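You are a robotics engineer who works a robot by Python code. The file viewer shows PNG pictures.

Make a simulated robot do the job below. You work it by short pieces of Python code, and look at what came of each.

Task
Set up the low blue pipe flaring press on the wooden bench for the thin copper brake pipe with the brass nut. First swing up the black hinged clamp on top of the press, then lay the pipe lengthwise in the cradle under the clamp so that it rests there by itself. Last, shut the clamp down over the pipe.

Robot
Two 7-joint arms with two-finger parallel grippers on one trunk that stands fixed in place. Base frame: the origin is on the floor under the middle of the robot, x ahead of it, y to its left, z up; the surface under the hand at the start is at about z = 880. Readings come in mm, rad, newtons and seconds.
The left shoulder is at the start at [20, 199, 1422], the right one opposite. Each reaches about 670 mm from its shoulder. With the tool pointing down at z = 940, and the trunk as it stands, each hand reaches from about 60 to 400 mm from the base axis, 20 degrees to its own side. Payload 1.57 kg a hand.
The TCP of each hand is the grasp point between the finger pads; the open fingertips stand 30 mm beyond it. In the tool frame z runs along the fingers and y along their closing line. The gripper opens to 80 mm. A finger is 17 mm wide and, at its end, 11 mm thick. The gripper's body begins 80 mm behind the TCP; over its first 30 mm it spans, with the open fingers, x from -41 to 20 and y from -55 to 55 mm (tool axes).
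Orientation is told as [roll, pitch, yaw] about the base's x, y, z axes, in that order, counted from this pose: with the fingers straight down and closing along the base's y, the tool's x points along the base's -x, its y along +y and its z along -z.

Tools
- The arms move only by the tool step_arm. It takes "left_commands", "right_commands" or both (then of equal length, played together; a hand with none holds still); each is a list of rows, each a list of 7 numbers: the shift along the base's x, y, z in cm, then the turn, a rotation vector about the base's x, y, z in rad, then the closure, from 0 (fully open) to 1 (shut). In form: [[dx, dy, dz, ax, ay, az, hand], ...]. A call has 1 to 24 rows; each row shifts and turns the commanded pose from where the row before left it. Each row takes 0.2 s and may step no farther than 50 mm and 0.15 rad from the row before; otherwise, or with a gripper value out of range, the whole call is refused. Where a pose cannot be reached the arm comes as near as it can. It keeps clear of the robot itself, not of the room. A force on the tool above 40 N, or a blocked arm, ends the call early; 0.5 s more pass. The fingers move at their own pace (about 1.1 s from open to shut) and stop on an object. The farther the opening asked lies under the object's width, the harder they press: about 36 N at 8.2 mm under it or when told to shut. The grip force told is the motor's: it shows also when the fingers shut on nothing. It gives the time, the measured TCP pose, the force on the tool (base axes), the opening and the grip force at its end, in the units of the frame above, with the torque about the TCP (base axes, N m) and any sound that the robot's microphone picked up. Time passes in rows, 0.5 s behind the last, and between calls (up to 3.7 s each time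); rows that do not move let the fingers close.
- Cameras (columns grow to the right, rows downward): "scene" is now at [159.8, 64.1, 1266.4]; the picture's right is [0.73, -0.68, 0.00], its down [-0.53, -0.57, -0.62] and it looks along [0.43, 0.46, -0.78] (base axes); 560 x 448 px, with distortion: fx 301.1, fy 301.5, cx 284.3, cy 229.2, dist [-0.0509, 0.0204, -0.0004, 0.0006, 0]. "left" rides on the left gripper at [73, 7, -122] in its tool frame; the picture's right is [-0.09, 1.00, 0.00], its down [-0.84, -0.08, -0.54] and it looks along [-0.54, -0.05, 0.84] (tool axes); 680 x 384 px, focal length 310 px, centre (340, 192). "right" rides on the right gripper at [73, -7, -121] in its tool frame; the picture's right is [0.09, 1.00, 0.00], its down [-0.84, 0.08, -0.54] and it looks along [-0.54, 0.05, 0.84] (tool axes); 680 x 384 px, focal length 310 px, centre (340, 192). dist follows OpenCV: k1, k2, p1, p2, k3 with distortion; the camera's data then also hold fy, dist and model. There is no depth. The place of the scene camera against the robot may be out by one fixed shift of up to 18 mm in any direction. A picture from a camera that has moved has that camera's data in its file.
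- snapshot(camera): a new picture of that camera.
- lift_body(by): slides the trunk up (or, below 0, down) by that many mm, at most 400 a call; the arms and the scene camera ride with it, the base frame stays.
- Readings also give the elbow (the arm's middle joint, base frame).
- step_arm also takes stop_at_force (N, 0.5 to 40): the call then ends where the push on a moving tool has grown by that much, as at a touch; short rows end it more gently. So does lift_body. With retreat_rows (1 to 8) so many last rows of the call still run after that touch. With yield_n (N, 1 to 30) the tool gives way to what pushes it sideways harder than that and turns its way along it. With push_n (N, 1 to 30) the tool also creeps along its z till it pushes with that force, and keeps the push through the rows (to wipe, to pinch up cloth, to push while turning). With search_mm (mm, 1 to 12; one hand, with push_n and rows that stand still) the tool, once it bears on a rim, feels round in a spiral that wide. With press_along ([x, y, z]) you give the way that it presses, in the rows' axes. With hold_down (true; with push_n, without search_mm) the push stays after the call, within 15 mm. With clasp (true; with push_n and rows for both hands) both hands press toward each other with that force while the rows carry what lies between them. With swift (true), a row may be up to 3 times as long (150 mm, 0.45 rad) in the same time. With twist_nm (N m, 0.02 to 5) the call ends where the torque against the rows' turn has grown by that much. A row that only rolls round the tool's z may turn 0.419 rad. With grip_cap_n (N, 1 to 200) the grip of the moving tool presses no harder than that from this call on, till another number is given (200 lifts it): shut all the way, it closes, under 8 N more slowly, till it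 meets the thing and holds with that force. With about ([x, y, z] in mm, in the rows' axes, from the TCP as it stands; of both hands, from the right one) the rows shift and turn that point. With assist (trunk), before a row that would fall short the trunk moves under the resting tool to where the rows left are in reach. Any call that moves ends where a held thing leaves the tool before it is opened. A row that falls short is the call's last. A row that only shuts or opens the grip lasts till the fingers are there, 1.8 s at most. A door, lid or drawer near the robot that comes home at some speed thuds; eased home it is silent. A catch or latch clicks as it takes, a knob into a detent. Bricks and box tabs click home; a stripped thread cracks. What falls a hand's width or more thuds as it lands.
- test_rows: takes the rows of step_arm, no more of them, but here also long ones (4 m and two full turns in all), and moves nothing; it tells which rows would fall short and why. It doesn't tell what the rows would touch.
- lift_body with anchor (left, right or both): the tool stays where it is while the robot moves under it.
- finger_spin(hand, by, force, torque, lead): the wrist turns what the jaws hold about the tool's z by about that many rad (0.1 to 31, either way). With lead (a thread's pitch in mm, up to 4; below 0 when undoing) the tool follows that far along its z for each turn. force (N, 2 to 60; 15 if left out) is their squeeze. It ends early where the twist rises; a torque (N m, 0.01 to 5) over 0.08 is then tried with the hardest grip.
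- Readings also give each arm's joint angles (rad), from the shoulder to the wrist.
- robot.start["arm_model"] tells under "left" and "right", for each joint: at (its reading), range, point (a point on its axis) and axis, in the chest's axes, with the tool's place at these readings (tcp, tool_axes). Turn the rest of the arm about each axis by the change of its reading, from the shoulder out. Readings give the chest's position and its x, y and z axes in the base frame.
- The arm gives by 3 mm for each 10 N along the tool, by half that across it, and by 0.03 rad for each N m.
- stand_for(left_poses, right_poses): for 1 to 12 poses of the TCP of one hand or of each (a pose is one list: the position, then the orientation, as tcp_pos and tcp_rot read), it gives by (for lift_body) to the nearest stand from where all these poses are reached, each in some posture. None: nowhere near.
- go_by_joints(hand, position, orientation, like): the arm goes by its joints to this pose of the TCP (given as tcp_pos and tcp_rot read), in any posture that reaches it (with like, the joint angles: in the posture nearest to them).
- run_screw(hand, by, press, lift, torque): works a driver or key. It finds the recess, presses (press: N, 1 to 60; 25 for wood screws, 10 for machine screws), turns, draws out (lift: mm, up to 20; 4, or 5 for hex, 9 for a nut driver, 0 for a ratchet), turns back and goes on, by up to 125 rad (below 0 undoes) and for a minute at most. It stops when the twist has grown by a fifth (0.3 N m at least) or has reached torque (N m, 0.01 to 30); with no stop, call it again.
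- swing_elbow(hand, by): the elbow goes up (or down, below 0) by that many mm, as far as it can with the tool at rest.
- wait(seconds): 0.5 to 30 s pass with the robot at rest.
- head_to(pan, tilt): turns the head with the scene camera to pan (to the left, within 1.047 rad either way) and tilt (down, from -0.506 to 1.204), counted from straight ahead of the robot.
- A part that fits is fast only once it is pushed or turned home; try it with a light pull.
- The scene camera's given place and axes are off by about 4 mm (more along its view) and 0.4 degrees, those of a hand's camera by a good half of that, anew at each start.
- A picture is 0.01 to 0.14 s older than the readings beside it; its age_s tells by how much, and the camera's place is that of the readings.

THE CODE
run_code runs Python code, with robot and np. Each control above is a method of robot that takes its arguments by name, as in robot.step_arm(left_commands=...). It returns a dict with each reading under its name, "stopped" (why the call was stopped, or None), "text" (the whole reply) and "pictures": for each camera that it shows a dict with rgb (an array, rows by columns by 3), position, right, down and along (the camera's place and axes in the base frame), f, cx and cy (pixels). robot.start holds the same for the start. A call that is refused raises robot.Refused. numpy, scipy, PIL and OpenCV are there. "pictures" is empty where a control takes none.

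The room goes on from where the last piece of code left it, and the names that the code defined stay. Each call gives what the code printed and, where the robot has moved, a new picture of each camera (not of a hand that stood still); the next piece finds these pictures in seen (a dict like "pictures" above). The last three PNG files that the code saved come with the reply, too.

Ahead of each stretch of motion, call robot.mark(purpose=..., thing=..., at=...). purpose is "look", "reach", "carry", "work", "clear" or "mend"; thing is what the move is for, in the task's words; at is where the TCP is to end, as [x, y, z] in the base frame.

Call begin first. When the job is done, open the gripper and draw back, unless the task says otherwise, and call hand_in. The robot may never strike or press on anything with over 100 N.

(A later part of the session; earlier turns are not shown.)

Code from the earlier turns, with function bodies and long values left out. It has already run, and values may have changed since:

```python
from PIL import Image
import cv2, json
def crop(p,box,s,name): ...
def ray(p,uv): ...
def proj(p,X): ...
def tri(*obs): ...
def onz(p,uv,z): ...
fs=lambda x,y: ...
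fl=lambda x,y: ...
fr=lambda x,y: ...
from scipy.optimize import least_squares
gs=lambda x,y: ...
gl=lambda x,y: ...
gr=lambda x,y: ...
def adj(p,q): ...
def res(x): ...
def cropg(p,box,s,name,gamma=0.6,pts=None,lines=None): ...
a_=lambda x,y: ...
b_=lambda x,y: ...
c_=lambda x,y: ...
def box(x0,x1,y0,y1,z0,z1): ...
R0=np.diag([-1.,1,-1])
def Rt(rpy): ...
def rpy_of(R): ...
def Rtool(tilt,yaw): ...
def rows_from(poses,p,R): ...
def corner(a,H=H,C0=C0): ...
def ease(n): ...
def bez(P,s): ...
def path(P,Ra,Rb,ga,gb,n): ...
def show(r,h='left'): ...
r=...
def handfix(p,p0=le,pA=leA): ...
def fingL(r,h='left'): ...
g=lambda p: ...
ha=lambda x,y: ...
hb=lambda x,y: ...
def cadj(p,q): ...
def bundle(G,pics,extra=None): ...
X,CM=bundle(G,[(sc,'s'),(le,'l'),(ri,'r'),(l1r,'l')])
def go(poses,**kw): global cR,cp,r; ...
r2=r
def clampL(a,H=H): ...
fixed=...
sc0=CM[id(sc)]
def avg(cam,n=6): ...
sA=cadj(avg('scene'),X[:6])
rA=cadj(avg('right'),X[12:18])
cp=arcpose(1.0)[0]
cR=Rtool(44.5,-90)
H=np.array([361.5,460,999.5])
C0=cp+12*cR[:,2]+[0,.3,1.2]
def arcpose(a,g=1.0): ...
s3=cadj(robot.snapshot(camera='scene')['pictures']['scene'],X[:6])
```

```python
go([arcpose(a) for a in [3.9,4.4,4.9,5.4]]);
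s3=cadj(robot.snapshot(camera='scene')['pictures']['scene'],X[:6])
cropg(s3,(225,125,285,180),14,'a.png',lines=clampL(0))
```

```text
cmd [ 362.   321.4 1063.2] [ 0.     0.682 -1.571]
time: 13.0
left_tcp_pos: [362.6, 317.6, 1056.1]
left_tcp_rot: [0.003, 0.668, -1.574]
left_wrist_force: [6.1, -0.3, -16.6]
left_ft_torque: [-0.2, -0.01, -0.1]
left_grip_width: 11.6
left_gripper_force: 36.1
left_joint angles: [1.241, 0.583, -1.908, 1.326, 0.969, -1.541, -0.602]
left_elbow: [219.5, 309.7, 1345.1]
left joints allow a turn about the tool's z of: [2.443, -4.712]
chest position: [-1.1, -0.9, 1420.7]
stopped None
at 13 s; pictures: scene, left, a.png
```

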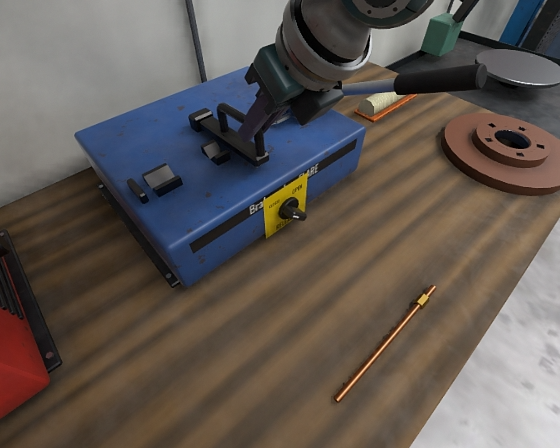

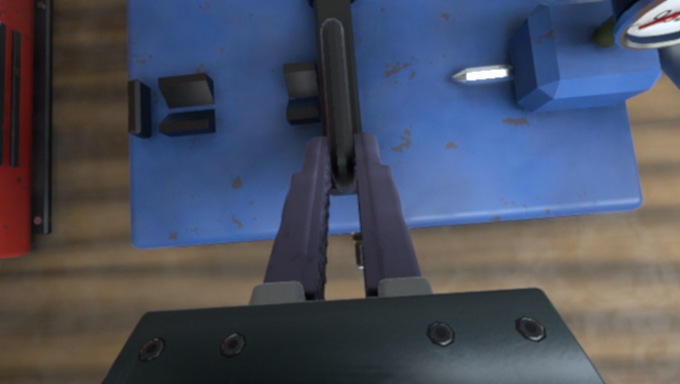

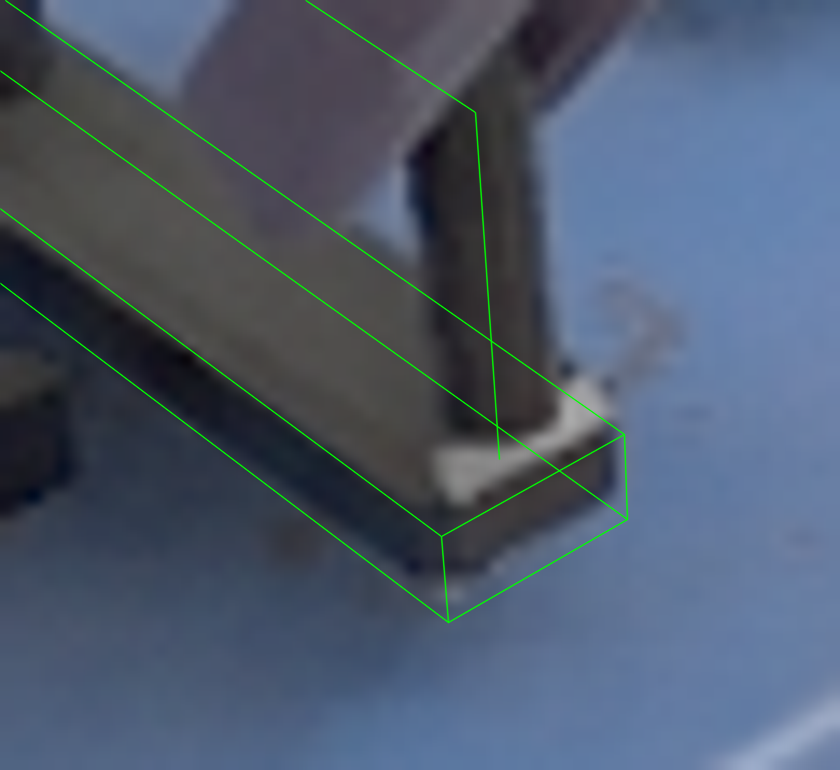

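```python
go([arcpose(a) for a in [6.5,8,10,12,14.5,17,20,23,26,29,32,35,38,41,43.5,45]]);
s4=cadj(robot.snapshot(camera='scene')['pictures']['scene'],X[:6]);l4=cadj(robot.snapshot(camera='left')['pictures']['left'],X[6:12])
cropg(s4,(170,40,300,180),7,'a.png',lines=clampL(45,H)+fingL(r))
cropg(l4,(260,40,420,300),4,'b.png',lines=clampL(45,H)+fixed)
```

```text
cmd [ 362.   387.9 1135.4] [ 0.     0.506 -1.571]
time: 16.7
left_tcp_pos: [362.0, 385.0, 1129.2]
left_tcp_rot: [0.0, 0.479, -1.572]
left_wrist_force: [5.5, -1.1, -14.8]
left_ft_torque: [-0.35, -0.04, 0.05]
left_grip_width: 11.6
left_gripper_force: 36.5
left_joint angles: [1.428, 0.963, -1.792, 1.527, 1.103, -1.513, -0.908]
left_elbow: [174.4, 381.4, 1396.4]
left joints allow a turn about the tool's z of: [2.094, -4.014]
chest position: [-1.2, -1.0, 1420.6]
stopped None
at 17 s; pictures: scene, left, a.png, b.png
```

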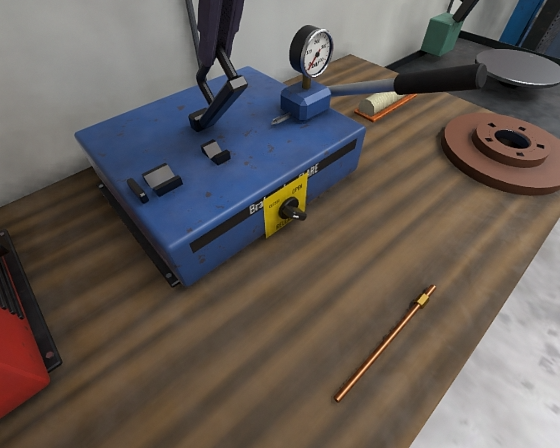

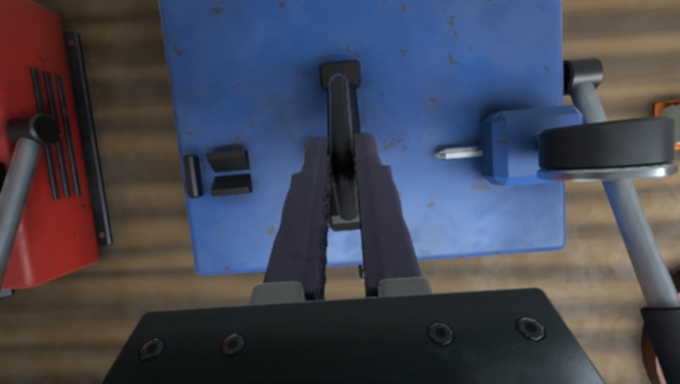

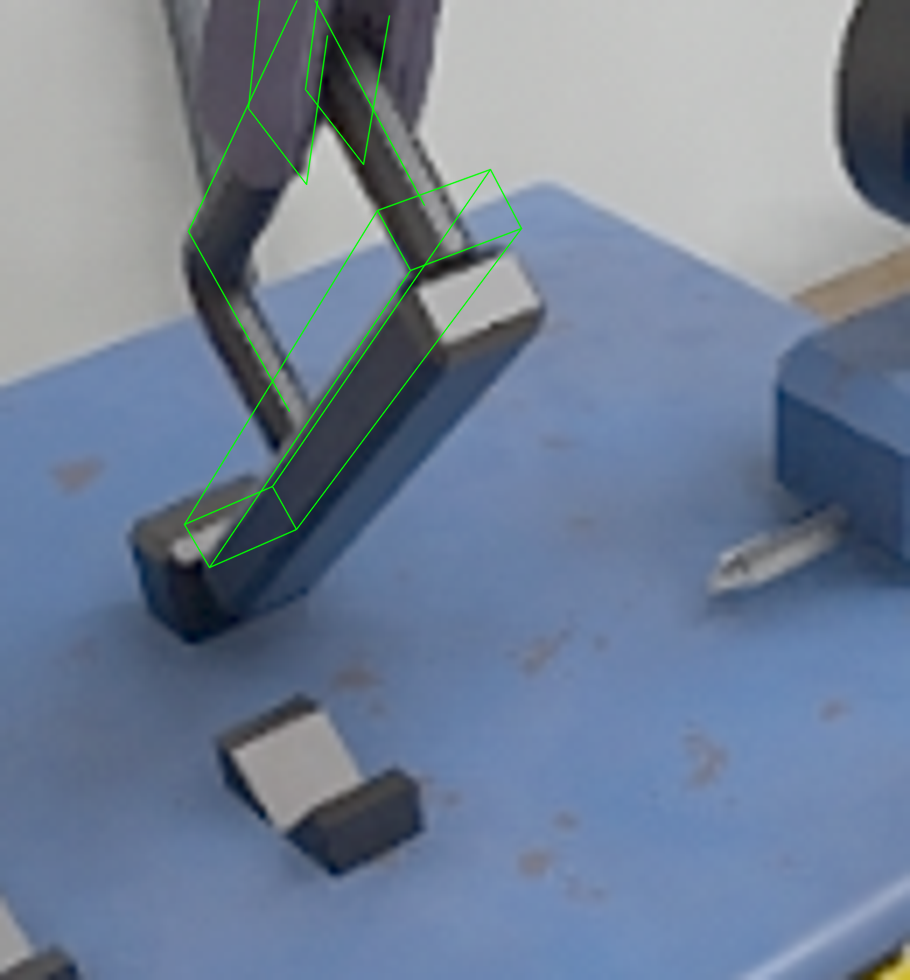

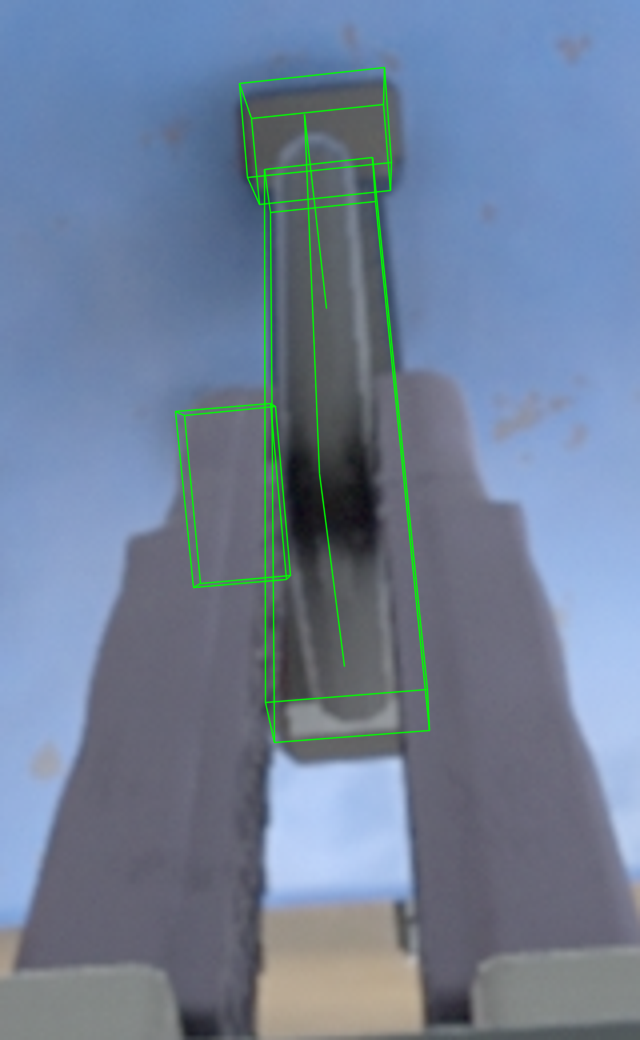

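```python
def onx(p,uv,x):
    o,d=ray(p,uv);return (o+d*(x-o[0])/d[0]).round(1)
def realign(p,ref=sc0):
    # refit the scene camera's turn to static features of the first picture
    g0=cv2.cvtColor(ref['rgb'].astype(np.uint8),cv2.COLOR_RGB2GRAY);g1=cv2.cvtColor(p['rgb'].astype(np.uint8),cv2.COLOR_RGB2GRAY)
    W=np.array([[439.6,389.9,986.7],[269.2,408.8,993.9],[269.2,370.1,982.1],[235,370.4,981.5],[235.2,409.2,993.6],[324.9,369.4,982.5],[365,289,945],[215,372,985]])
    u0=proj(ref,W).astype(np.float32)
    u1,st,er=cv2.calcOpticalFlowPyrLK(g0,g1,u0[:,None],proj(p,W).astype(np.float32)[:,None],winSize=(13,13),maxLevel=1,flags=cv2.OPTFLOW_USE_INITIAL_FLOW)
    f=lambda q:(proj(adj(p,np.r_[0,0,0,q]),W)-u1[:,0]).ravel()
    z=least_squares(f,np.zeros(3),loss='cauchy',f_scale=.3)
    print('realign',z.x*1000,np.abs(z.fun).round(1).max())
    return adj(p,np.r_[0,0,0,z.x])
s4b=realign(s4)
u=lambda x,y:(170+x/7-.5,40+y/7-.5)
print(onx(s4b,u(447,368),351.5),onx(s4b,u(543,325),371.5),onx(s4b,u(232,620),351.5),onx(s4b,u(305,590),371.5),onx(s4b,u(415,290),353),onx(s4b,u(505,255),370))
print('bar', onx(s4b,u(215,265),361.5),onx(s4b,u(295,430),361.5),onx(s4b,u(440,262),361.5))
H2=np.array([361.5,448,999.5])
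cropg(s4b,(170,20,300,160),7,'a.png',lines=clampL(44,H2)+fingL(r)+fixed)
```

```text
Traceback (most recent call last):
  File "code19", line 14, in <module>
    s4b=realign(s4)
  File "code19", line 9, in realign
    u1,st,er=cv2.calcOpticalFlowPyrLK(g0,g1,u0[:,None],proj(p,W).astype(np.float32)[:,None],winSize=(13,13),maxLevel=1,flags=cv2.OPTFLOW_USE_INITIAL_FLOW)
             ~~~~~~~~~~~~~~~~~~~~~~~~^^^^^^^^^^^^^^^^^^^^^^^^^^^^^^^^^^^^^^^^^^^^^^^^^^^^^^^^^^^^^^^^^^^^^^^^^^^^^^^^^^^^^^^^^^^^^^^^^^^^^^^^^^^^^^^^^^^^^
cv2.error: OpenCV(4.12.0) :-1: error: (-5:Bad argument) in function 'calcOpticalFlowPyrLK'
> Overload resolution failed:
>  - Layout of the output array nextPts is incompatible with cv::Mat
>  - Expected Ptr<cv::UMat> for argument 'nextPts'
at 17 s; pictures: none, as the robot has not moved
```

```python
def realign(p,ref=sc0):
    g0=cv2.cvtColor(ref['rgb'].astype(np.uint8),cv2.COLOR_RGB2GRAY);g1=cv2.cvtColor(p['rgb'].astype(np.uint8),cv2.COLOR_RGB2GRAY)
    W=np.array([[439.6,389.9,986.7],[269.2,408.8,993.9],[269.2,370.1,982.1],[235,370.4,981.5],[235.2,409.2,993.6],[324.9,369.4,982.5],[365,289,945],[215,372,985]])
    c=lambda a:np.array(a.tolist(),np.float32).reshape(-1,1,2)
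    u1,st,er=cv2.calcOpticalFlowPyrLK(g0,g1,c(proj(ref,W)),c(proj(p,W)),winSize=(13,13),maxLevel=1,flags=cv2.OPTFLOW_USE_INITIAL_FLOW)
    f=lambda q:(proj(adj(p,np.r_[0,0,0,q]),W)-u1[:,0]).ravel()
    z=least_squares(f,np.zeros(3),loss='cauchy',f_scale=.3)
    print('realign',z.x*1000,np.abs(z.fun).round(1).max())
    return adj(p,np.r_[0,0,0,z.x])
s4b=realign(s4)
u=lambda x,y:(170+x/7-.5,40+y/7-.5)
print(onx(s4b,u(447,368),351.5),onx(s4b,u(543,325),371.5),onx(s4b,u(232,620),351.5),onx(s4b,u(305,590),371.5),onx(s4b,u(415,290),353),onx(s4b,u(505,255),370))
print('bar', onx(s4b,u(215,265),361.5),onx(s4b,u(295,430),361.5),onx(s4b,u(440,262),361.5))
H2=np.array([361.5,448,999.5])
cropg(s4b,(170,20,300,160),7,'a.png',lines=clampL(44,H2)+fingL(r)+fixed)
```

```text
realign [-0.243 -0.771  0.17 ] 6.1
[ 351.5  348.3 1084.5] [ 371.5  348.7 1084.8] [351.5 444.7 992.9] [371.5 447.  990.5] [ 353.   357.1 1093.7] [ 370.   355.4 1094.6]
bar [ 361.5  439.  1067.9] [ 361.5  419.9 1042.2] [ 361.5  361.8 1093.9]
at 17 s; pictures: a.png
```

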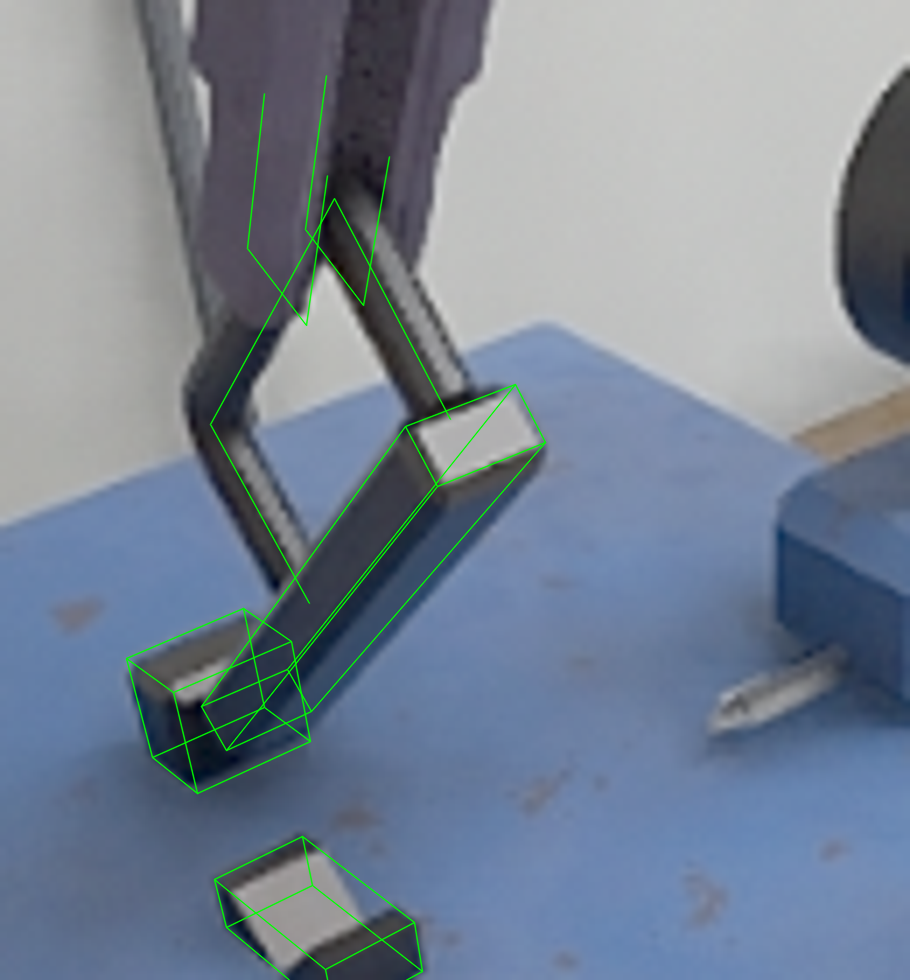

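```python
H=np.array([361.7,448,997.])
def pol(phi,rad,tilt,g=1.0,d=12):
    R=Rtool(tilt,-90);f=np.radians(phi)
    return (H+rad*np.array([0,-np.cos(f),np.sin(f)])-d*R[:,2],R,g)
ps=[]
for s_ in ease(16):
    phi=67+s_*44
    ps.append(pol(phi,np.interp(phi,[67,77,111],[139,132,130.5]),np.interp(phi,[67,111],[29,13])))
print(robot.test_rows(left_commands=rows_from(ps+[pol(125,130,14),pol(135,130,18)],cp,cR))['text'])
go(ps);
s5=cadj(robot.snapshot(camera='scene')['pictures']['scene'],X[:6]);l5=cadj(robot.snapshot(camera='left')['pictures']['left'],X[6:12])
cropg(s5,(130,0,260,150),7,'a.png',lines=clampL(88,H)+fingL(r))
cropg(l5,(260,40,420,300),4,'b.png',lines=clampL(88,H))
```

```text
every row is in reach
cmd [ 361.7  492.1 1130.5] [ 0.     0.227 -1.571]
time: 20.3
left_tcp_pos: [363.8, 481.6, 1138.0]
left_tcp_rot: [-0.002, 0.2, -1.573]
left_wrist_force: [-10.9, -21.3, 26.8]
left_ft_torque: [-0.27, 0.07, 0.05]
left_grip_width: 11.6
left_gripper_force: 36.4
left_joint angles: [1.403, 1.098, -1.656, 1.037, 1.417, -1.323, -1.587]
left_elbow: [150.7, 399.2, 1396.1]
left joints allow a turn about the tool's z of: [1.396, -4.538]
chest position: [-1.0, -0.7, 1420.8]
stopped None
at 20 s; pictures: scene, left, a.png, b.png
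```

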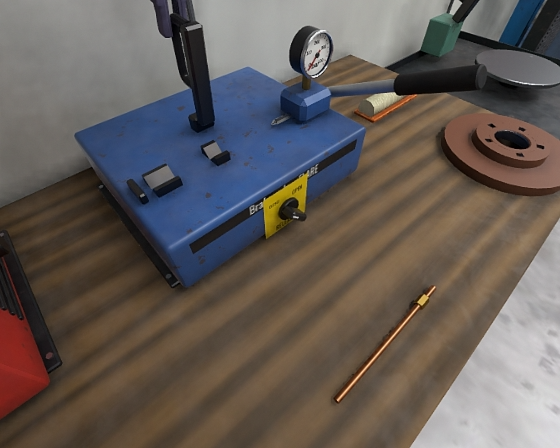

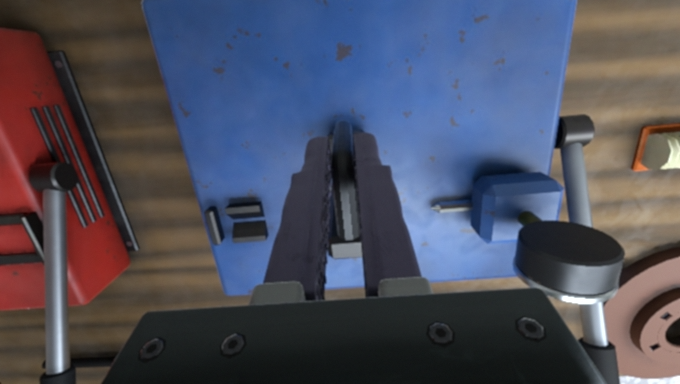

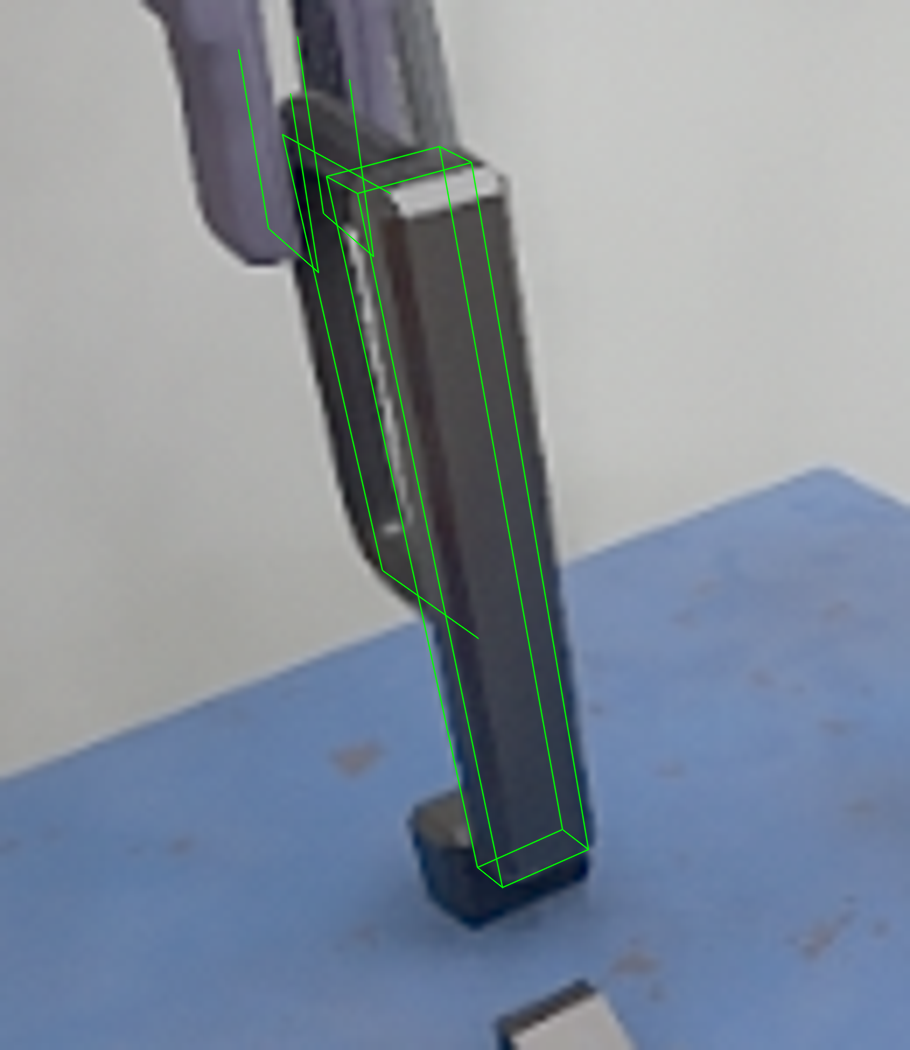

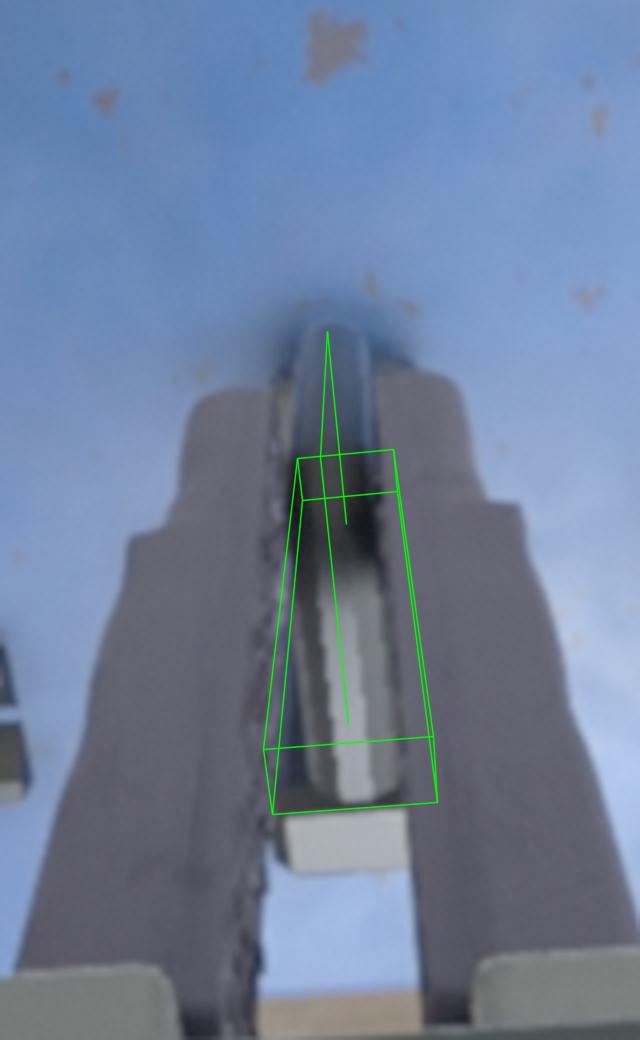

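```python
tgt=np.array([362.3,481.5,1138.3]);Rq=Rtool(12,-90)
robot.mark(purpose='work',thing='black hinged clamp',at=[float(v) for v in tgt])
go(path([cp,tgt],cR,Rq,1,1,3));
s5=realign(cadj(avg('scene'),X[:6]));l5=cadj(robot.snapshot(camera='left')['pictures']['left'],X[6:12])
cropg(s5,(130,0,260,150),7,'a.png',lines=clampL(85,np.array([361.5,448,998.]))+fingL(r))
```

```text
cmd [ 362.3  481.5 1138.3] [ 0.     0.209 -1.571]
time: 21.3
left_tcp_pos: [363.8, 481.6, 1138.0]
left_tcp_rot: [-0.001, 0.204, -1.572]
left_wrist_force: [2.5, 3.5, 2.7]
left_ft_torque: [-0.06, 0.03, 0.01]
left_grip_width: 11.6
left_gripper_force: 35.8
left_joint angles: [1.401, 1.101, -1.653, 1.051, 1.412, -1.323, -1.576]
left_elbow: [151.3, 401.3, 1393.8]
left joints allow a turn about the tool's z of: [1.396, -4.538]
chest position: [0.1, -0.1, 1420.8]
stopped None
realign [-0.503  0.762 -0.716] 4.8
at 21 s; pictures: scene, a.png
```

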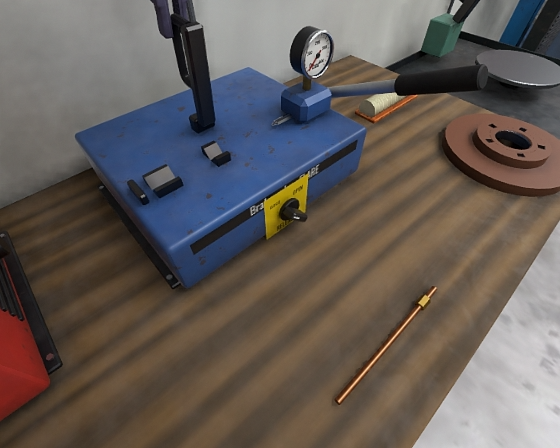

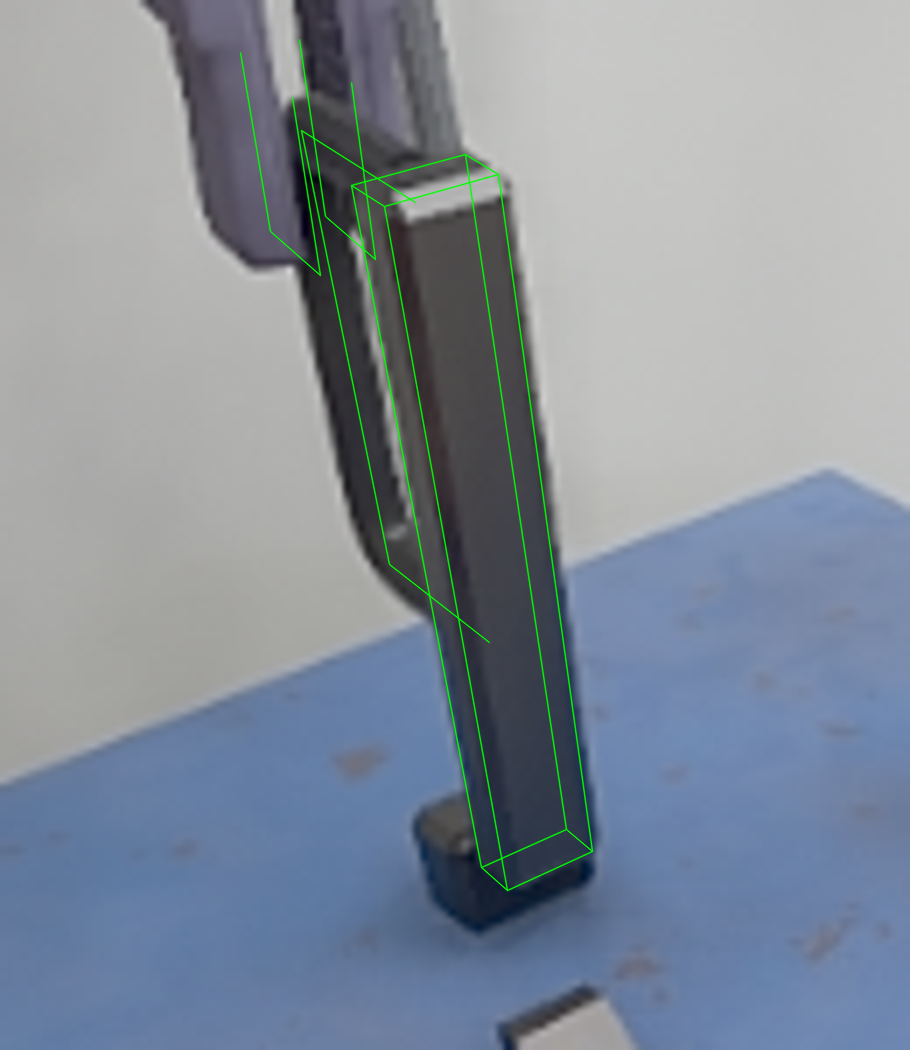

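```python
open_pose=(cp.copy(),cR.copy())
up=cp-50*cR[:,2]
robot.mark(purpose='clear',thing='black hinged clamp',at=[float(v) for v in up])
go([(cp,cR,0.55)]+path([cp,up],cR,cR,.55,.55,5));
s6=realign(cadj(avg('scene'),X[:6]));l6=cadj(robot.snapshot(camera='left')['pictures']['left'],X[6:12])
cropg(s6,(130,0,260,150),7,'a.png',lines=clampL(85,np.array([361.5,448,998.])))
pp=np.array([322,70,975.])
ps=path([cp,[345,380,1220],[322,90,1110],pp],cR,R0,.55,.6,20)
print(robot.test_rows(left_commands=rows_from(ps+[(pp-[0,0,63],R0,.6)],cp,cR))['text'])
```

```text
cmd [ 362.3  471.1 1187.2] [ 0.     0.209 -1.571]
time: 24.1
left_tcp_pos: [361.6, 468.7, 1186.6]
left_tcp_rot: [0.001, 0.204, -1.572]
left_wrist_force: [0.6, 0.3, 0.7]
left_ft_torque: [-0.01, 0.02, -0.03]
left_grip_width: 35.9
left_gripper_force: 0.0
left_joint angles: [1.515, 1.152, -1.611, 1.187, 1.379, -1.485, -1.52]
left_elbow: [138.5, 407.9, 1414.6]
left joints allow a turn about the tool's z of: [1.396, -4.538]
chest position: [-0.2, -0.5, 1421.1]
stopped None
realign [ 0.669  2.988 -2.714] 4.4
every row is in reach
at 24 s; pictures: scene, left, a.png
```

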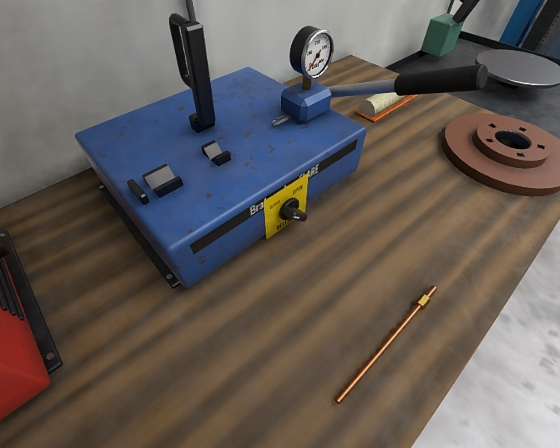

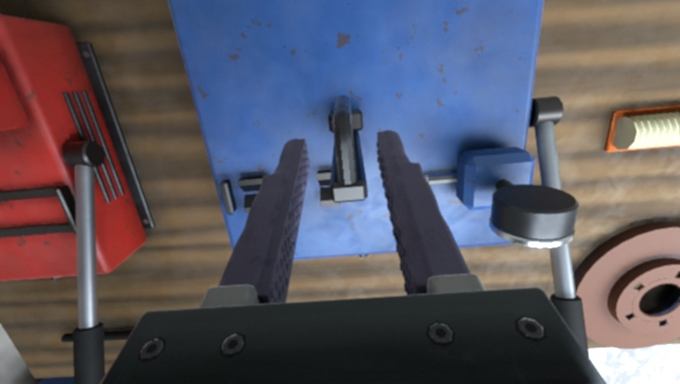

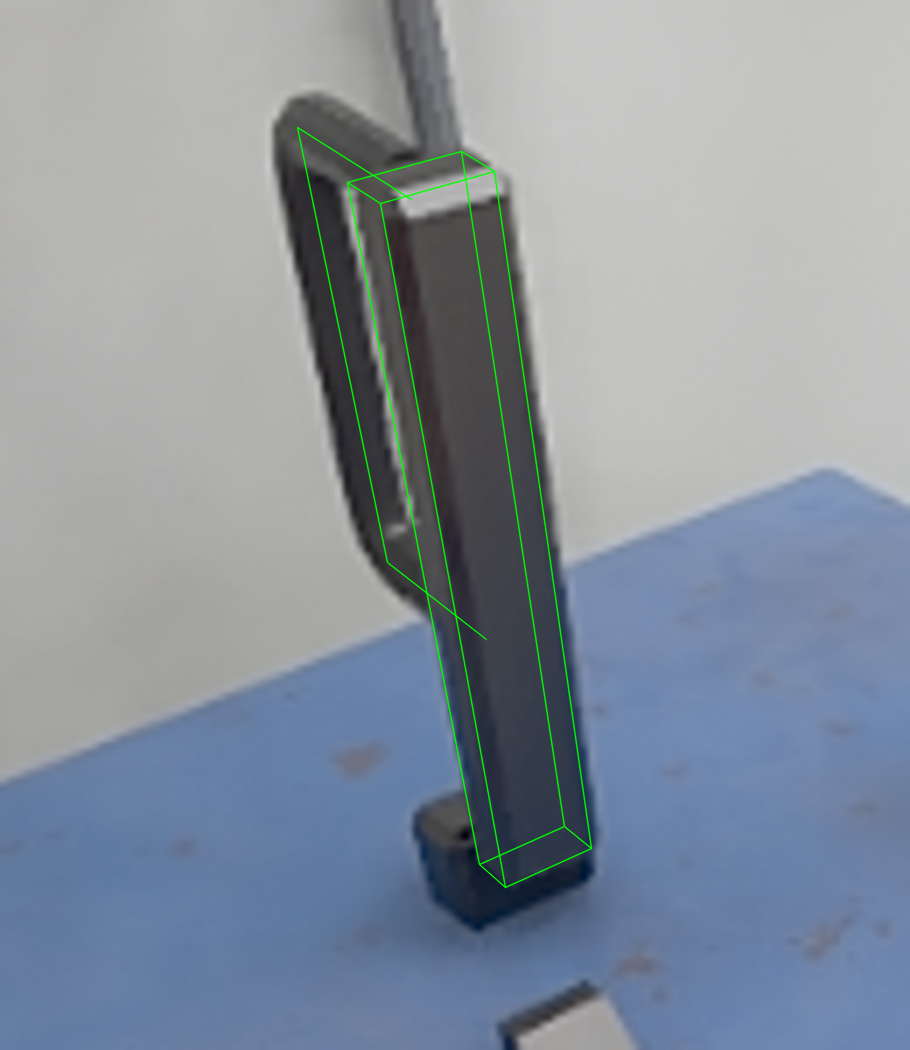

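```python
pp=np.array([322,70,955.])
ps=path([cp,[345,380,1220],[322,80,1110],pp],cR,R0,.55,.62,20)
robot.mark(purpose='reach',thing='copper brake pipe',at=[322.,70.,914.])
go(ps);
l7r=avg('left',3);l7=cadj(l7r,X[6:12]);s7=cadj(avg('scene',3),X[:6]);r7=r
pipeL=[[[249.9,69.8,885.9],[449.4,69.7,889.5]]]
cropg(l7,(250,0,450,300),4,'a.png',lines=pipeL+fingL(r),gamma=.8)
```

```text
cmd [322.  70. 955.] [-0.  0.  0.]
time: 28.5
left_tcp_pos: [322.4, 67.3, 955.6]
left_tcp_rot: [0.004, -0.004, 0.0]
left_wrist_force: [0.3, 0.3, 0.3]
left_ft_torque: [-0.01, 0.03, 0.03]
left_grip_width: 29.7
left_gripper_force: 0.1
left_joint angles: [0.915, 0.22, -1.653, 1.136, 1.035, -1.129, 1.068]
left_elbow: [205.0, 226.7, 1272.1]
left joints allow a turn about the tool's z of: [4.189, -2.618]
chest position: [-0.2, -0.5, 1420.8]
stopped None
at 29 s; pictures: scene, left, a.png
```

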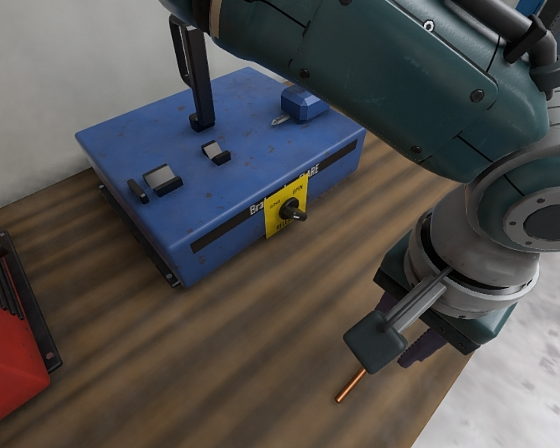

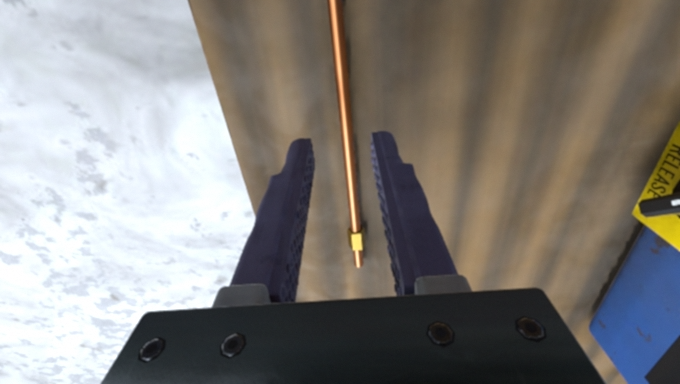

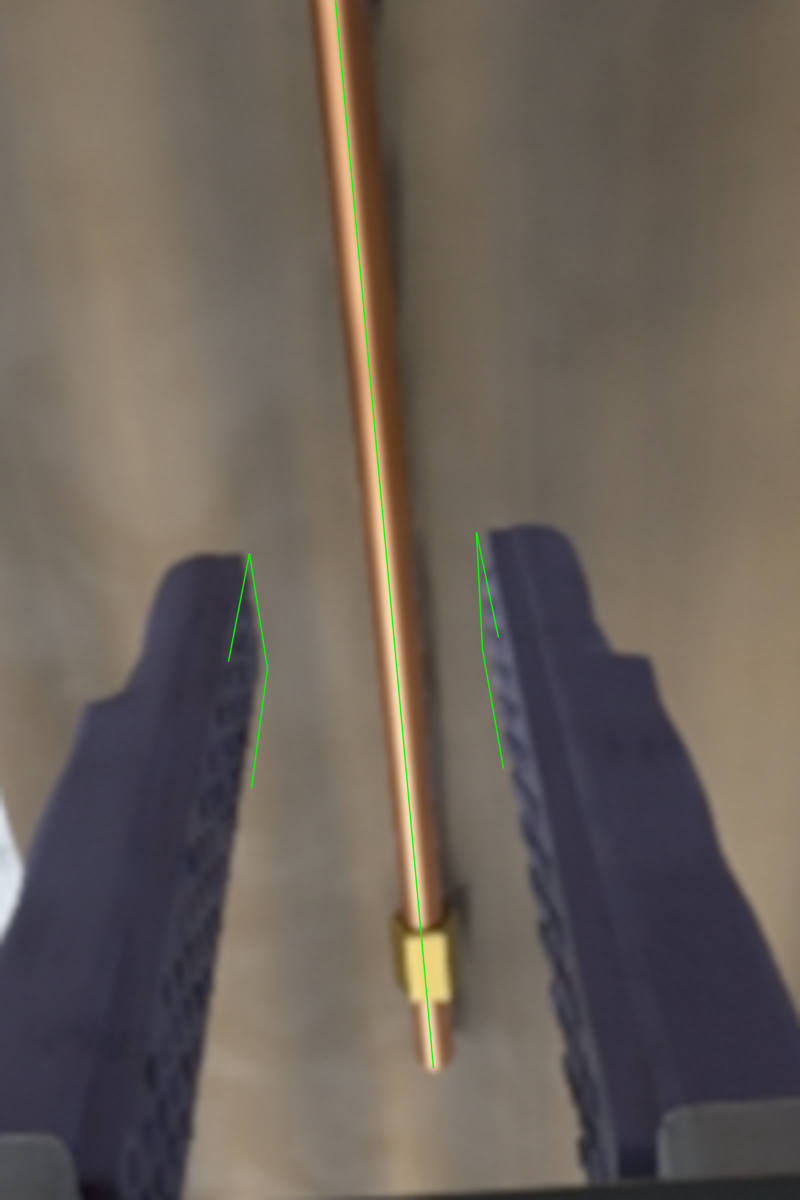

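```python
print(l7r['position'])
tg=np.array([322,70.6,913.2])
go(path([cp,tg],R0,R0,.62,.74,8),stop_at_force=5);
l8r=avg('left',3);l8=cadj(l8r,X[6:12]);print(l8r['position'])
cropg(l8,(250,0,450,300),4,'a.png',lines=pipeL+fingL(r),gamma=.8)
```

```text
[ 249.4   73.7 1075.9]
cmd [322.   70.6 913.2] [0. 0. 0.]
time: 31.0
left_tcp_pos: [322.0, 68.6, 912.6]
left_tcp_rot: [-0.002, -0.007, -0.004]
left_wrist_force: [0.0, 0.2, 1.2]
left_ft_torque: [-0.01, 0.01, -0.01]
left_grip_width: 20.8
left_gripper_force: 0.1
left_joint angles: [0.822, 0.101, -1.642, 0.834, 1.042, -0.988, 0.92]
left_elbow: [193.9, 198.8, 1253.1]
left joints allow a turn about the tool's z of: [4.014, -2.269]
chest position: [-0.2, -0.5, 1420.8]
stopped None
[ 248.4   74.7 1035.5]
at 31 s; pictures: scene, left, a.png
```

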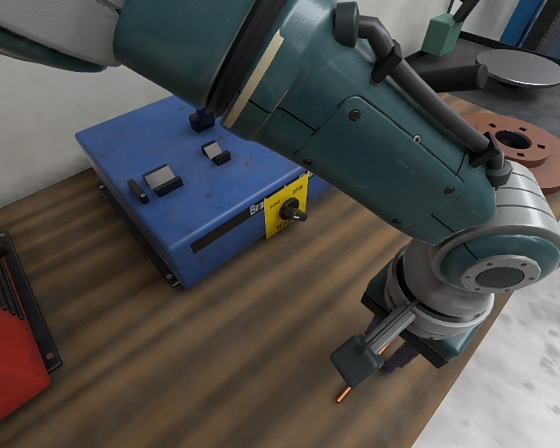

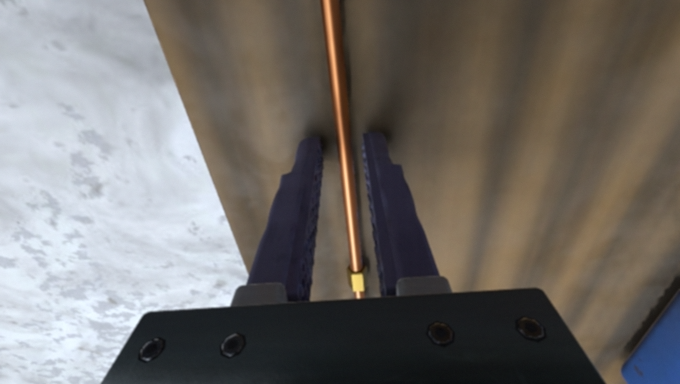

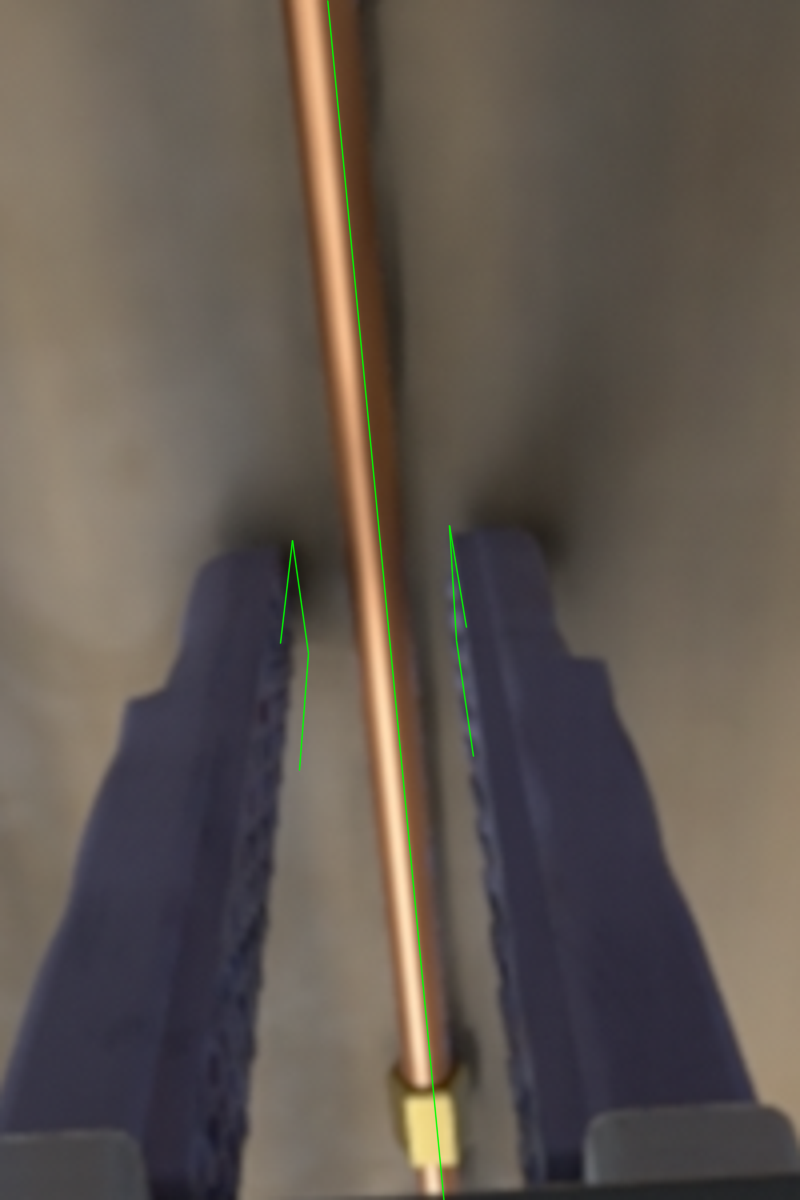

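```python
go([(cp,R0,1.0)],grip_cap_n=22);
l9=cadj(avg('left',3),X[6:12]);r9=r
if 4<r['left_grip_width']<10:
    robot.mark(purpose='carry',thing='copper brake pipe',at=[299.,389.7,1013.])
    go(path([cp,cp+[0,3,35]],R0,R0,1,1,5));
    l10=cadj(avg('left',3),X[6:12])
    A=np.hstack([l9['rgb'][0:300,280:410],l10['rgb'][0:300,280:410]])
    Image.fromarray((255*(A/255.)**.7).astype(np.uint8)).resize((1040,1200),Image.BICUBIC).save('a.png')
```

```text
cmd [322.   70.6 913.2] [0. 0. 0.]
time: 32.4
left_tcp_pos: [322.0, 68.6, 912.6]
left_tcp_rot: [-0.002, -0.007, -0.004]
left_wrist_force: [0.3, 0.4, -0.9]
left_mean force: [0.12, -0.1, 0.06]
left_ft_torque: [0.03, 0.01, -0.03]
left_grip_width: 6.3
left_gripper_force: 32.3
left_joint angles: [0.822, 0.103, -1.644, 0.836, 1.042, -0.988, 0.92]
left_elbow: [193.9, 198.8, 1253.1]
left joints allow a turn about the tool's z of: [4.014, -2.269]
chest position: [-0.2, -0.5, 1420.8]
stopped None
cmd [322.   73.6 948.2] [0. 0. 0.]
time: 33.8
left_tcp_pos: [322.1, 72.2, 948.4]
left_tcp_rot: [-0.002, -0.009, -0.004]
left_wrist_force: [0.2, 0.2, -0.2]
left_ft_torque: [0.02, -0.02, 0.02]
left_grip_width: 6.2
left_gripper_force: 31.8
left_joint angles: [0.909, 0.225, -1.677, 1.114, 1.045, -1.084, 1.056]
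left_elbow: [207.7, 228.6, 1271.4]
left joints allow a turn about the tool's z of: [4.189, -2.618]
chest position: [-0.5, 0.3, 1420.1]
stopped None
at 34 s; pictures: scene, left, a.png
```

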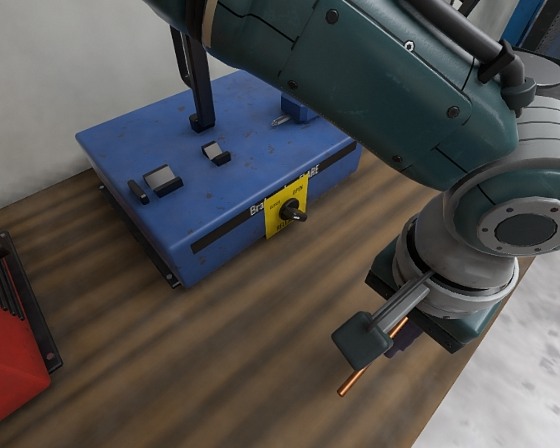

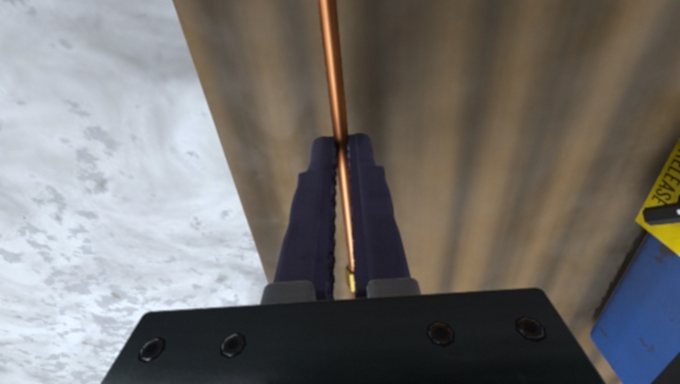

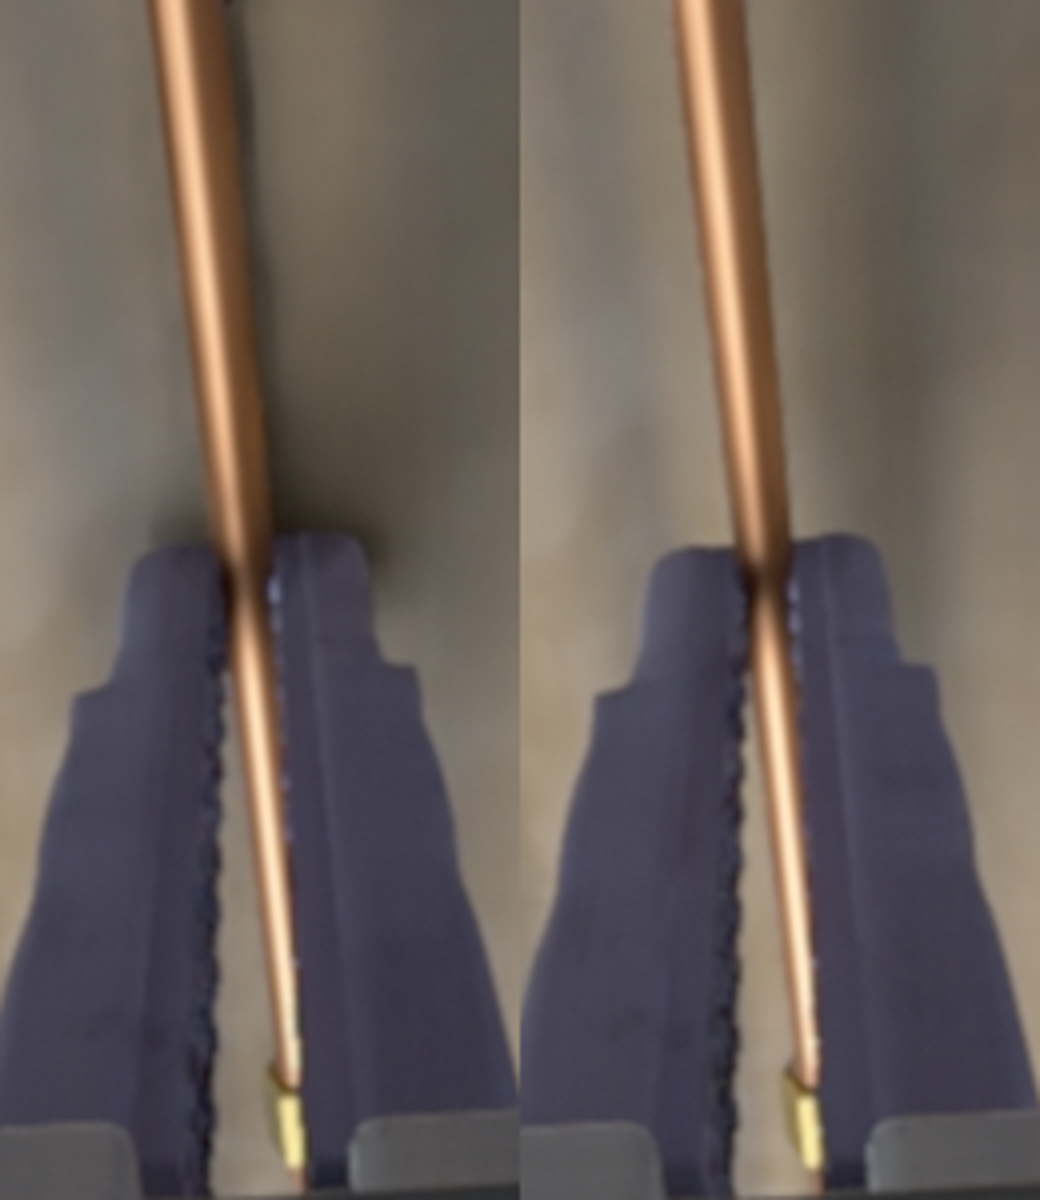

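```python
tg=np.array([299,389.7,1042.])
ps=path([cp,[318,110,1090],[299,360,1100],tg],R0,R0,1,1,18)
t=robot.test_rows(left_commands=rows_from(ps+[(tg-[0,0,31],R0,1)],cp,cR))['text'];print(t)
print(np.array([p[0] for p in ps]).round())
if t.startswith('every'):
    go(ps)
    l11r=avg('left',3);l11=cadj(l11r,X[6:12]);s11=cadj(avg('scene',3),X[:6]);print(l11r['position'])
    d=np.array(r['left_tcp_pos'])-r9['left_tcp_pos']
    PL=[np.array([[249.9,68.6,885.9],[449.4,68.6,889.5]])+d]
    cropg(l11,(250,0,450,300),4,'a.png',lines=PL+fixed+[[[225,389.7,982],[440,389.7,982]]],gamma=.8)
    cropg(s11,(110,70,310,230),6,'b.png',lines=PL+fixed,gamma=.8)
```

```text
every row is in reach
[[ 322.   78.  962.]
 [ 321.   85.  977.]
 [ 320.   95.  994.]
 [ 319.  110. 1011.]
 [ 317.  128. 1027.]
 [ 315.  151. 1041.]
 [ 313.  177. 1053.]
 [ 311.  205. 1063.]
 [ 309.  234. 1070.]
 [ 307.  263. 1074.]
 [ 305.  291. 1075.]
 [ 303.  317. 1074.]
 [ 302.  338. 1071.]
 [ 301.  356. 1066.]
 [ 300.  370. 1060.]
 [ 299.  380. 1054.]
 [ 299.  386. 1047.]
 [ 299.  390. 1042.]]
cmd [ 299.   389.7 1042. ] [0. 0. 0.]
time: 37.8
left_tcp_pos: [298.0, 388.3, 1042.8]
left_tcp_rot: [0.005, -0.009, -0.002]
left_wrist_force: [-0.3, 0.2, -0.7]
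left_ft_torque: [0.01, 0.03, -0.01]
left_grip_width: 6.2
left_gripper_force: 31.6
left_joint angles: [1.009, 1.236, -1.552, 1.485, 1.408, -1.042, 0.291]
left_elbow: [105.6, 413.5, 1366.6]
left joints allow a turn about the tool's z of: [3.316, -2.618]
chest position: [-0.5, 0.3, 1420.0]
stopped None
[ 225.7  394.2 1163.6]
at 38 s; pictures: scene, left, a.png, b.png
```

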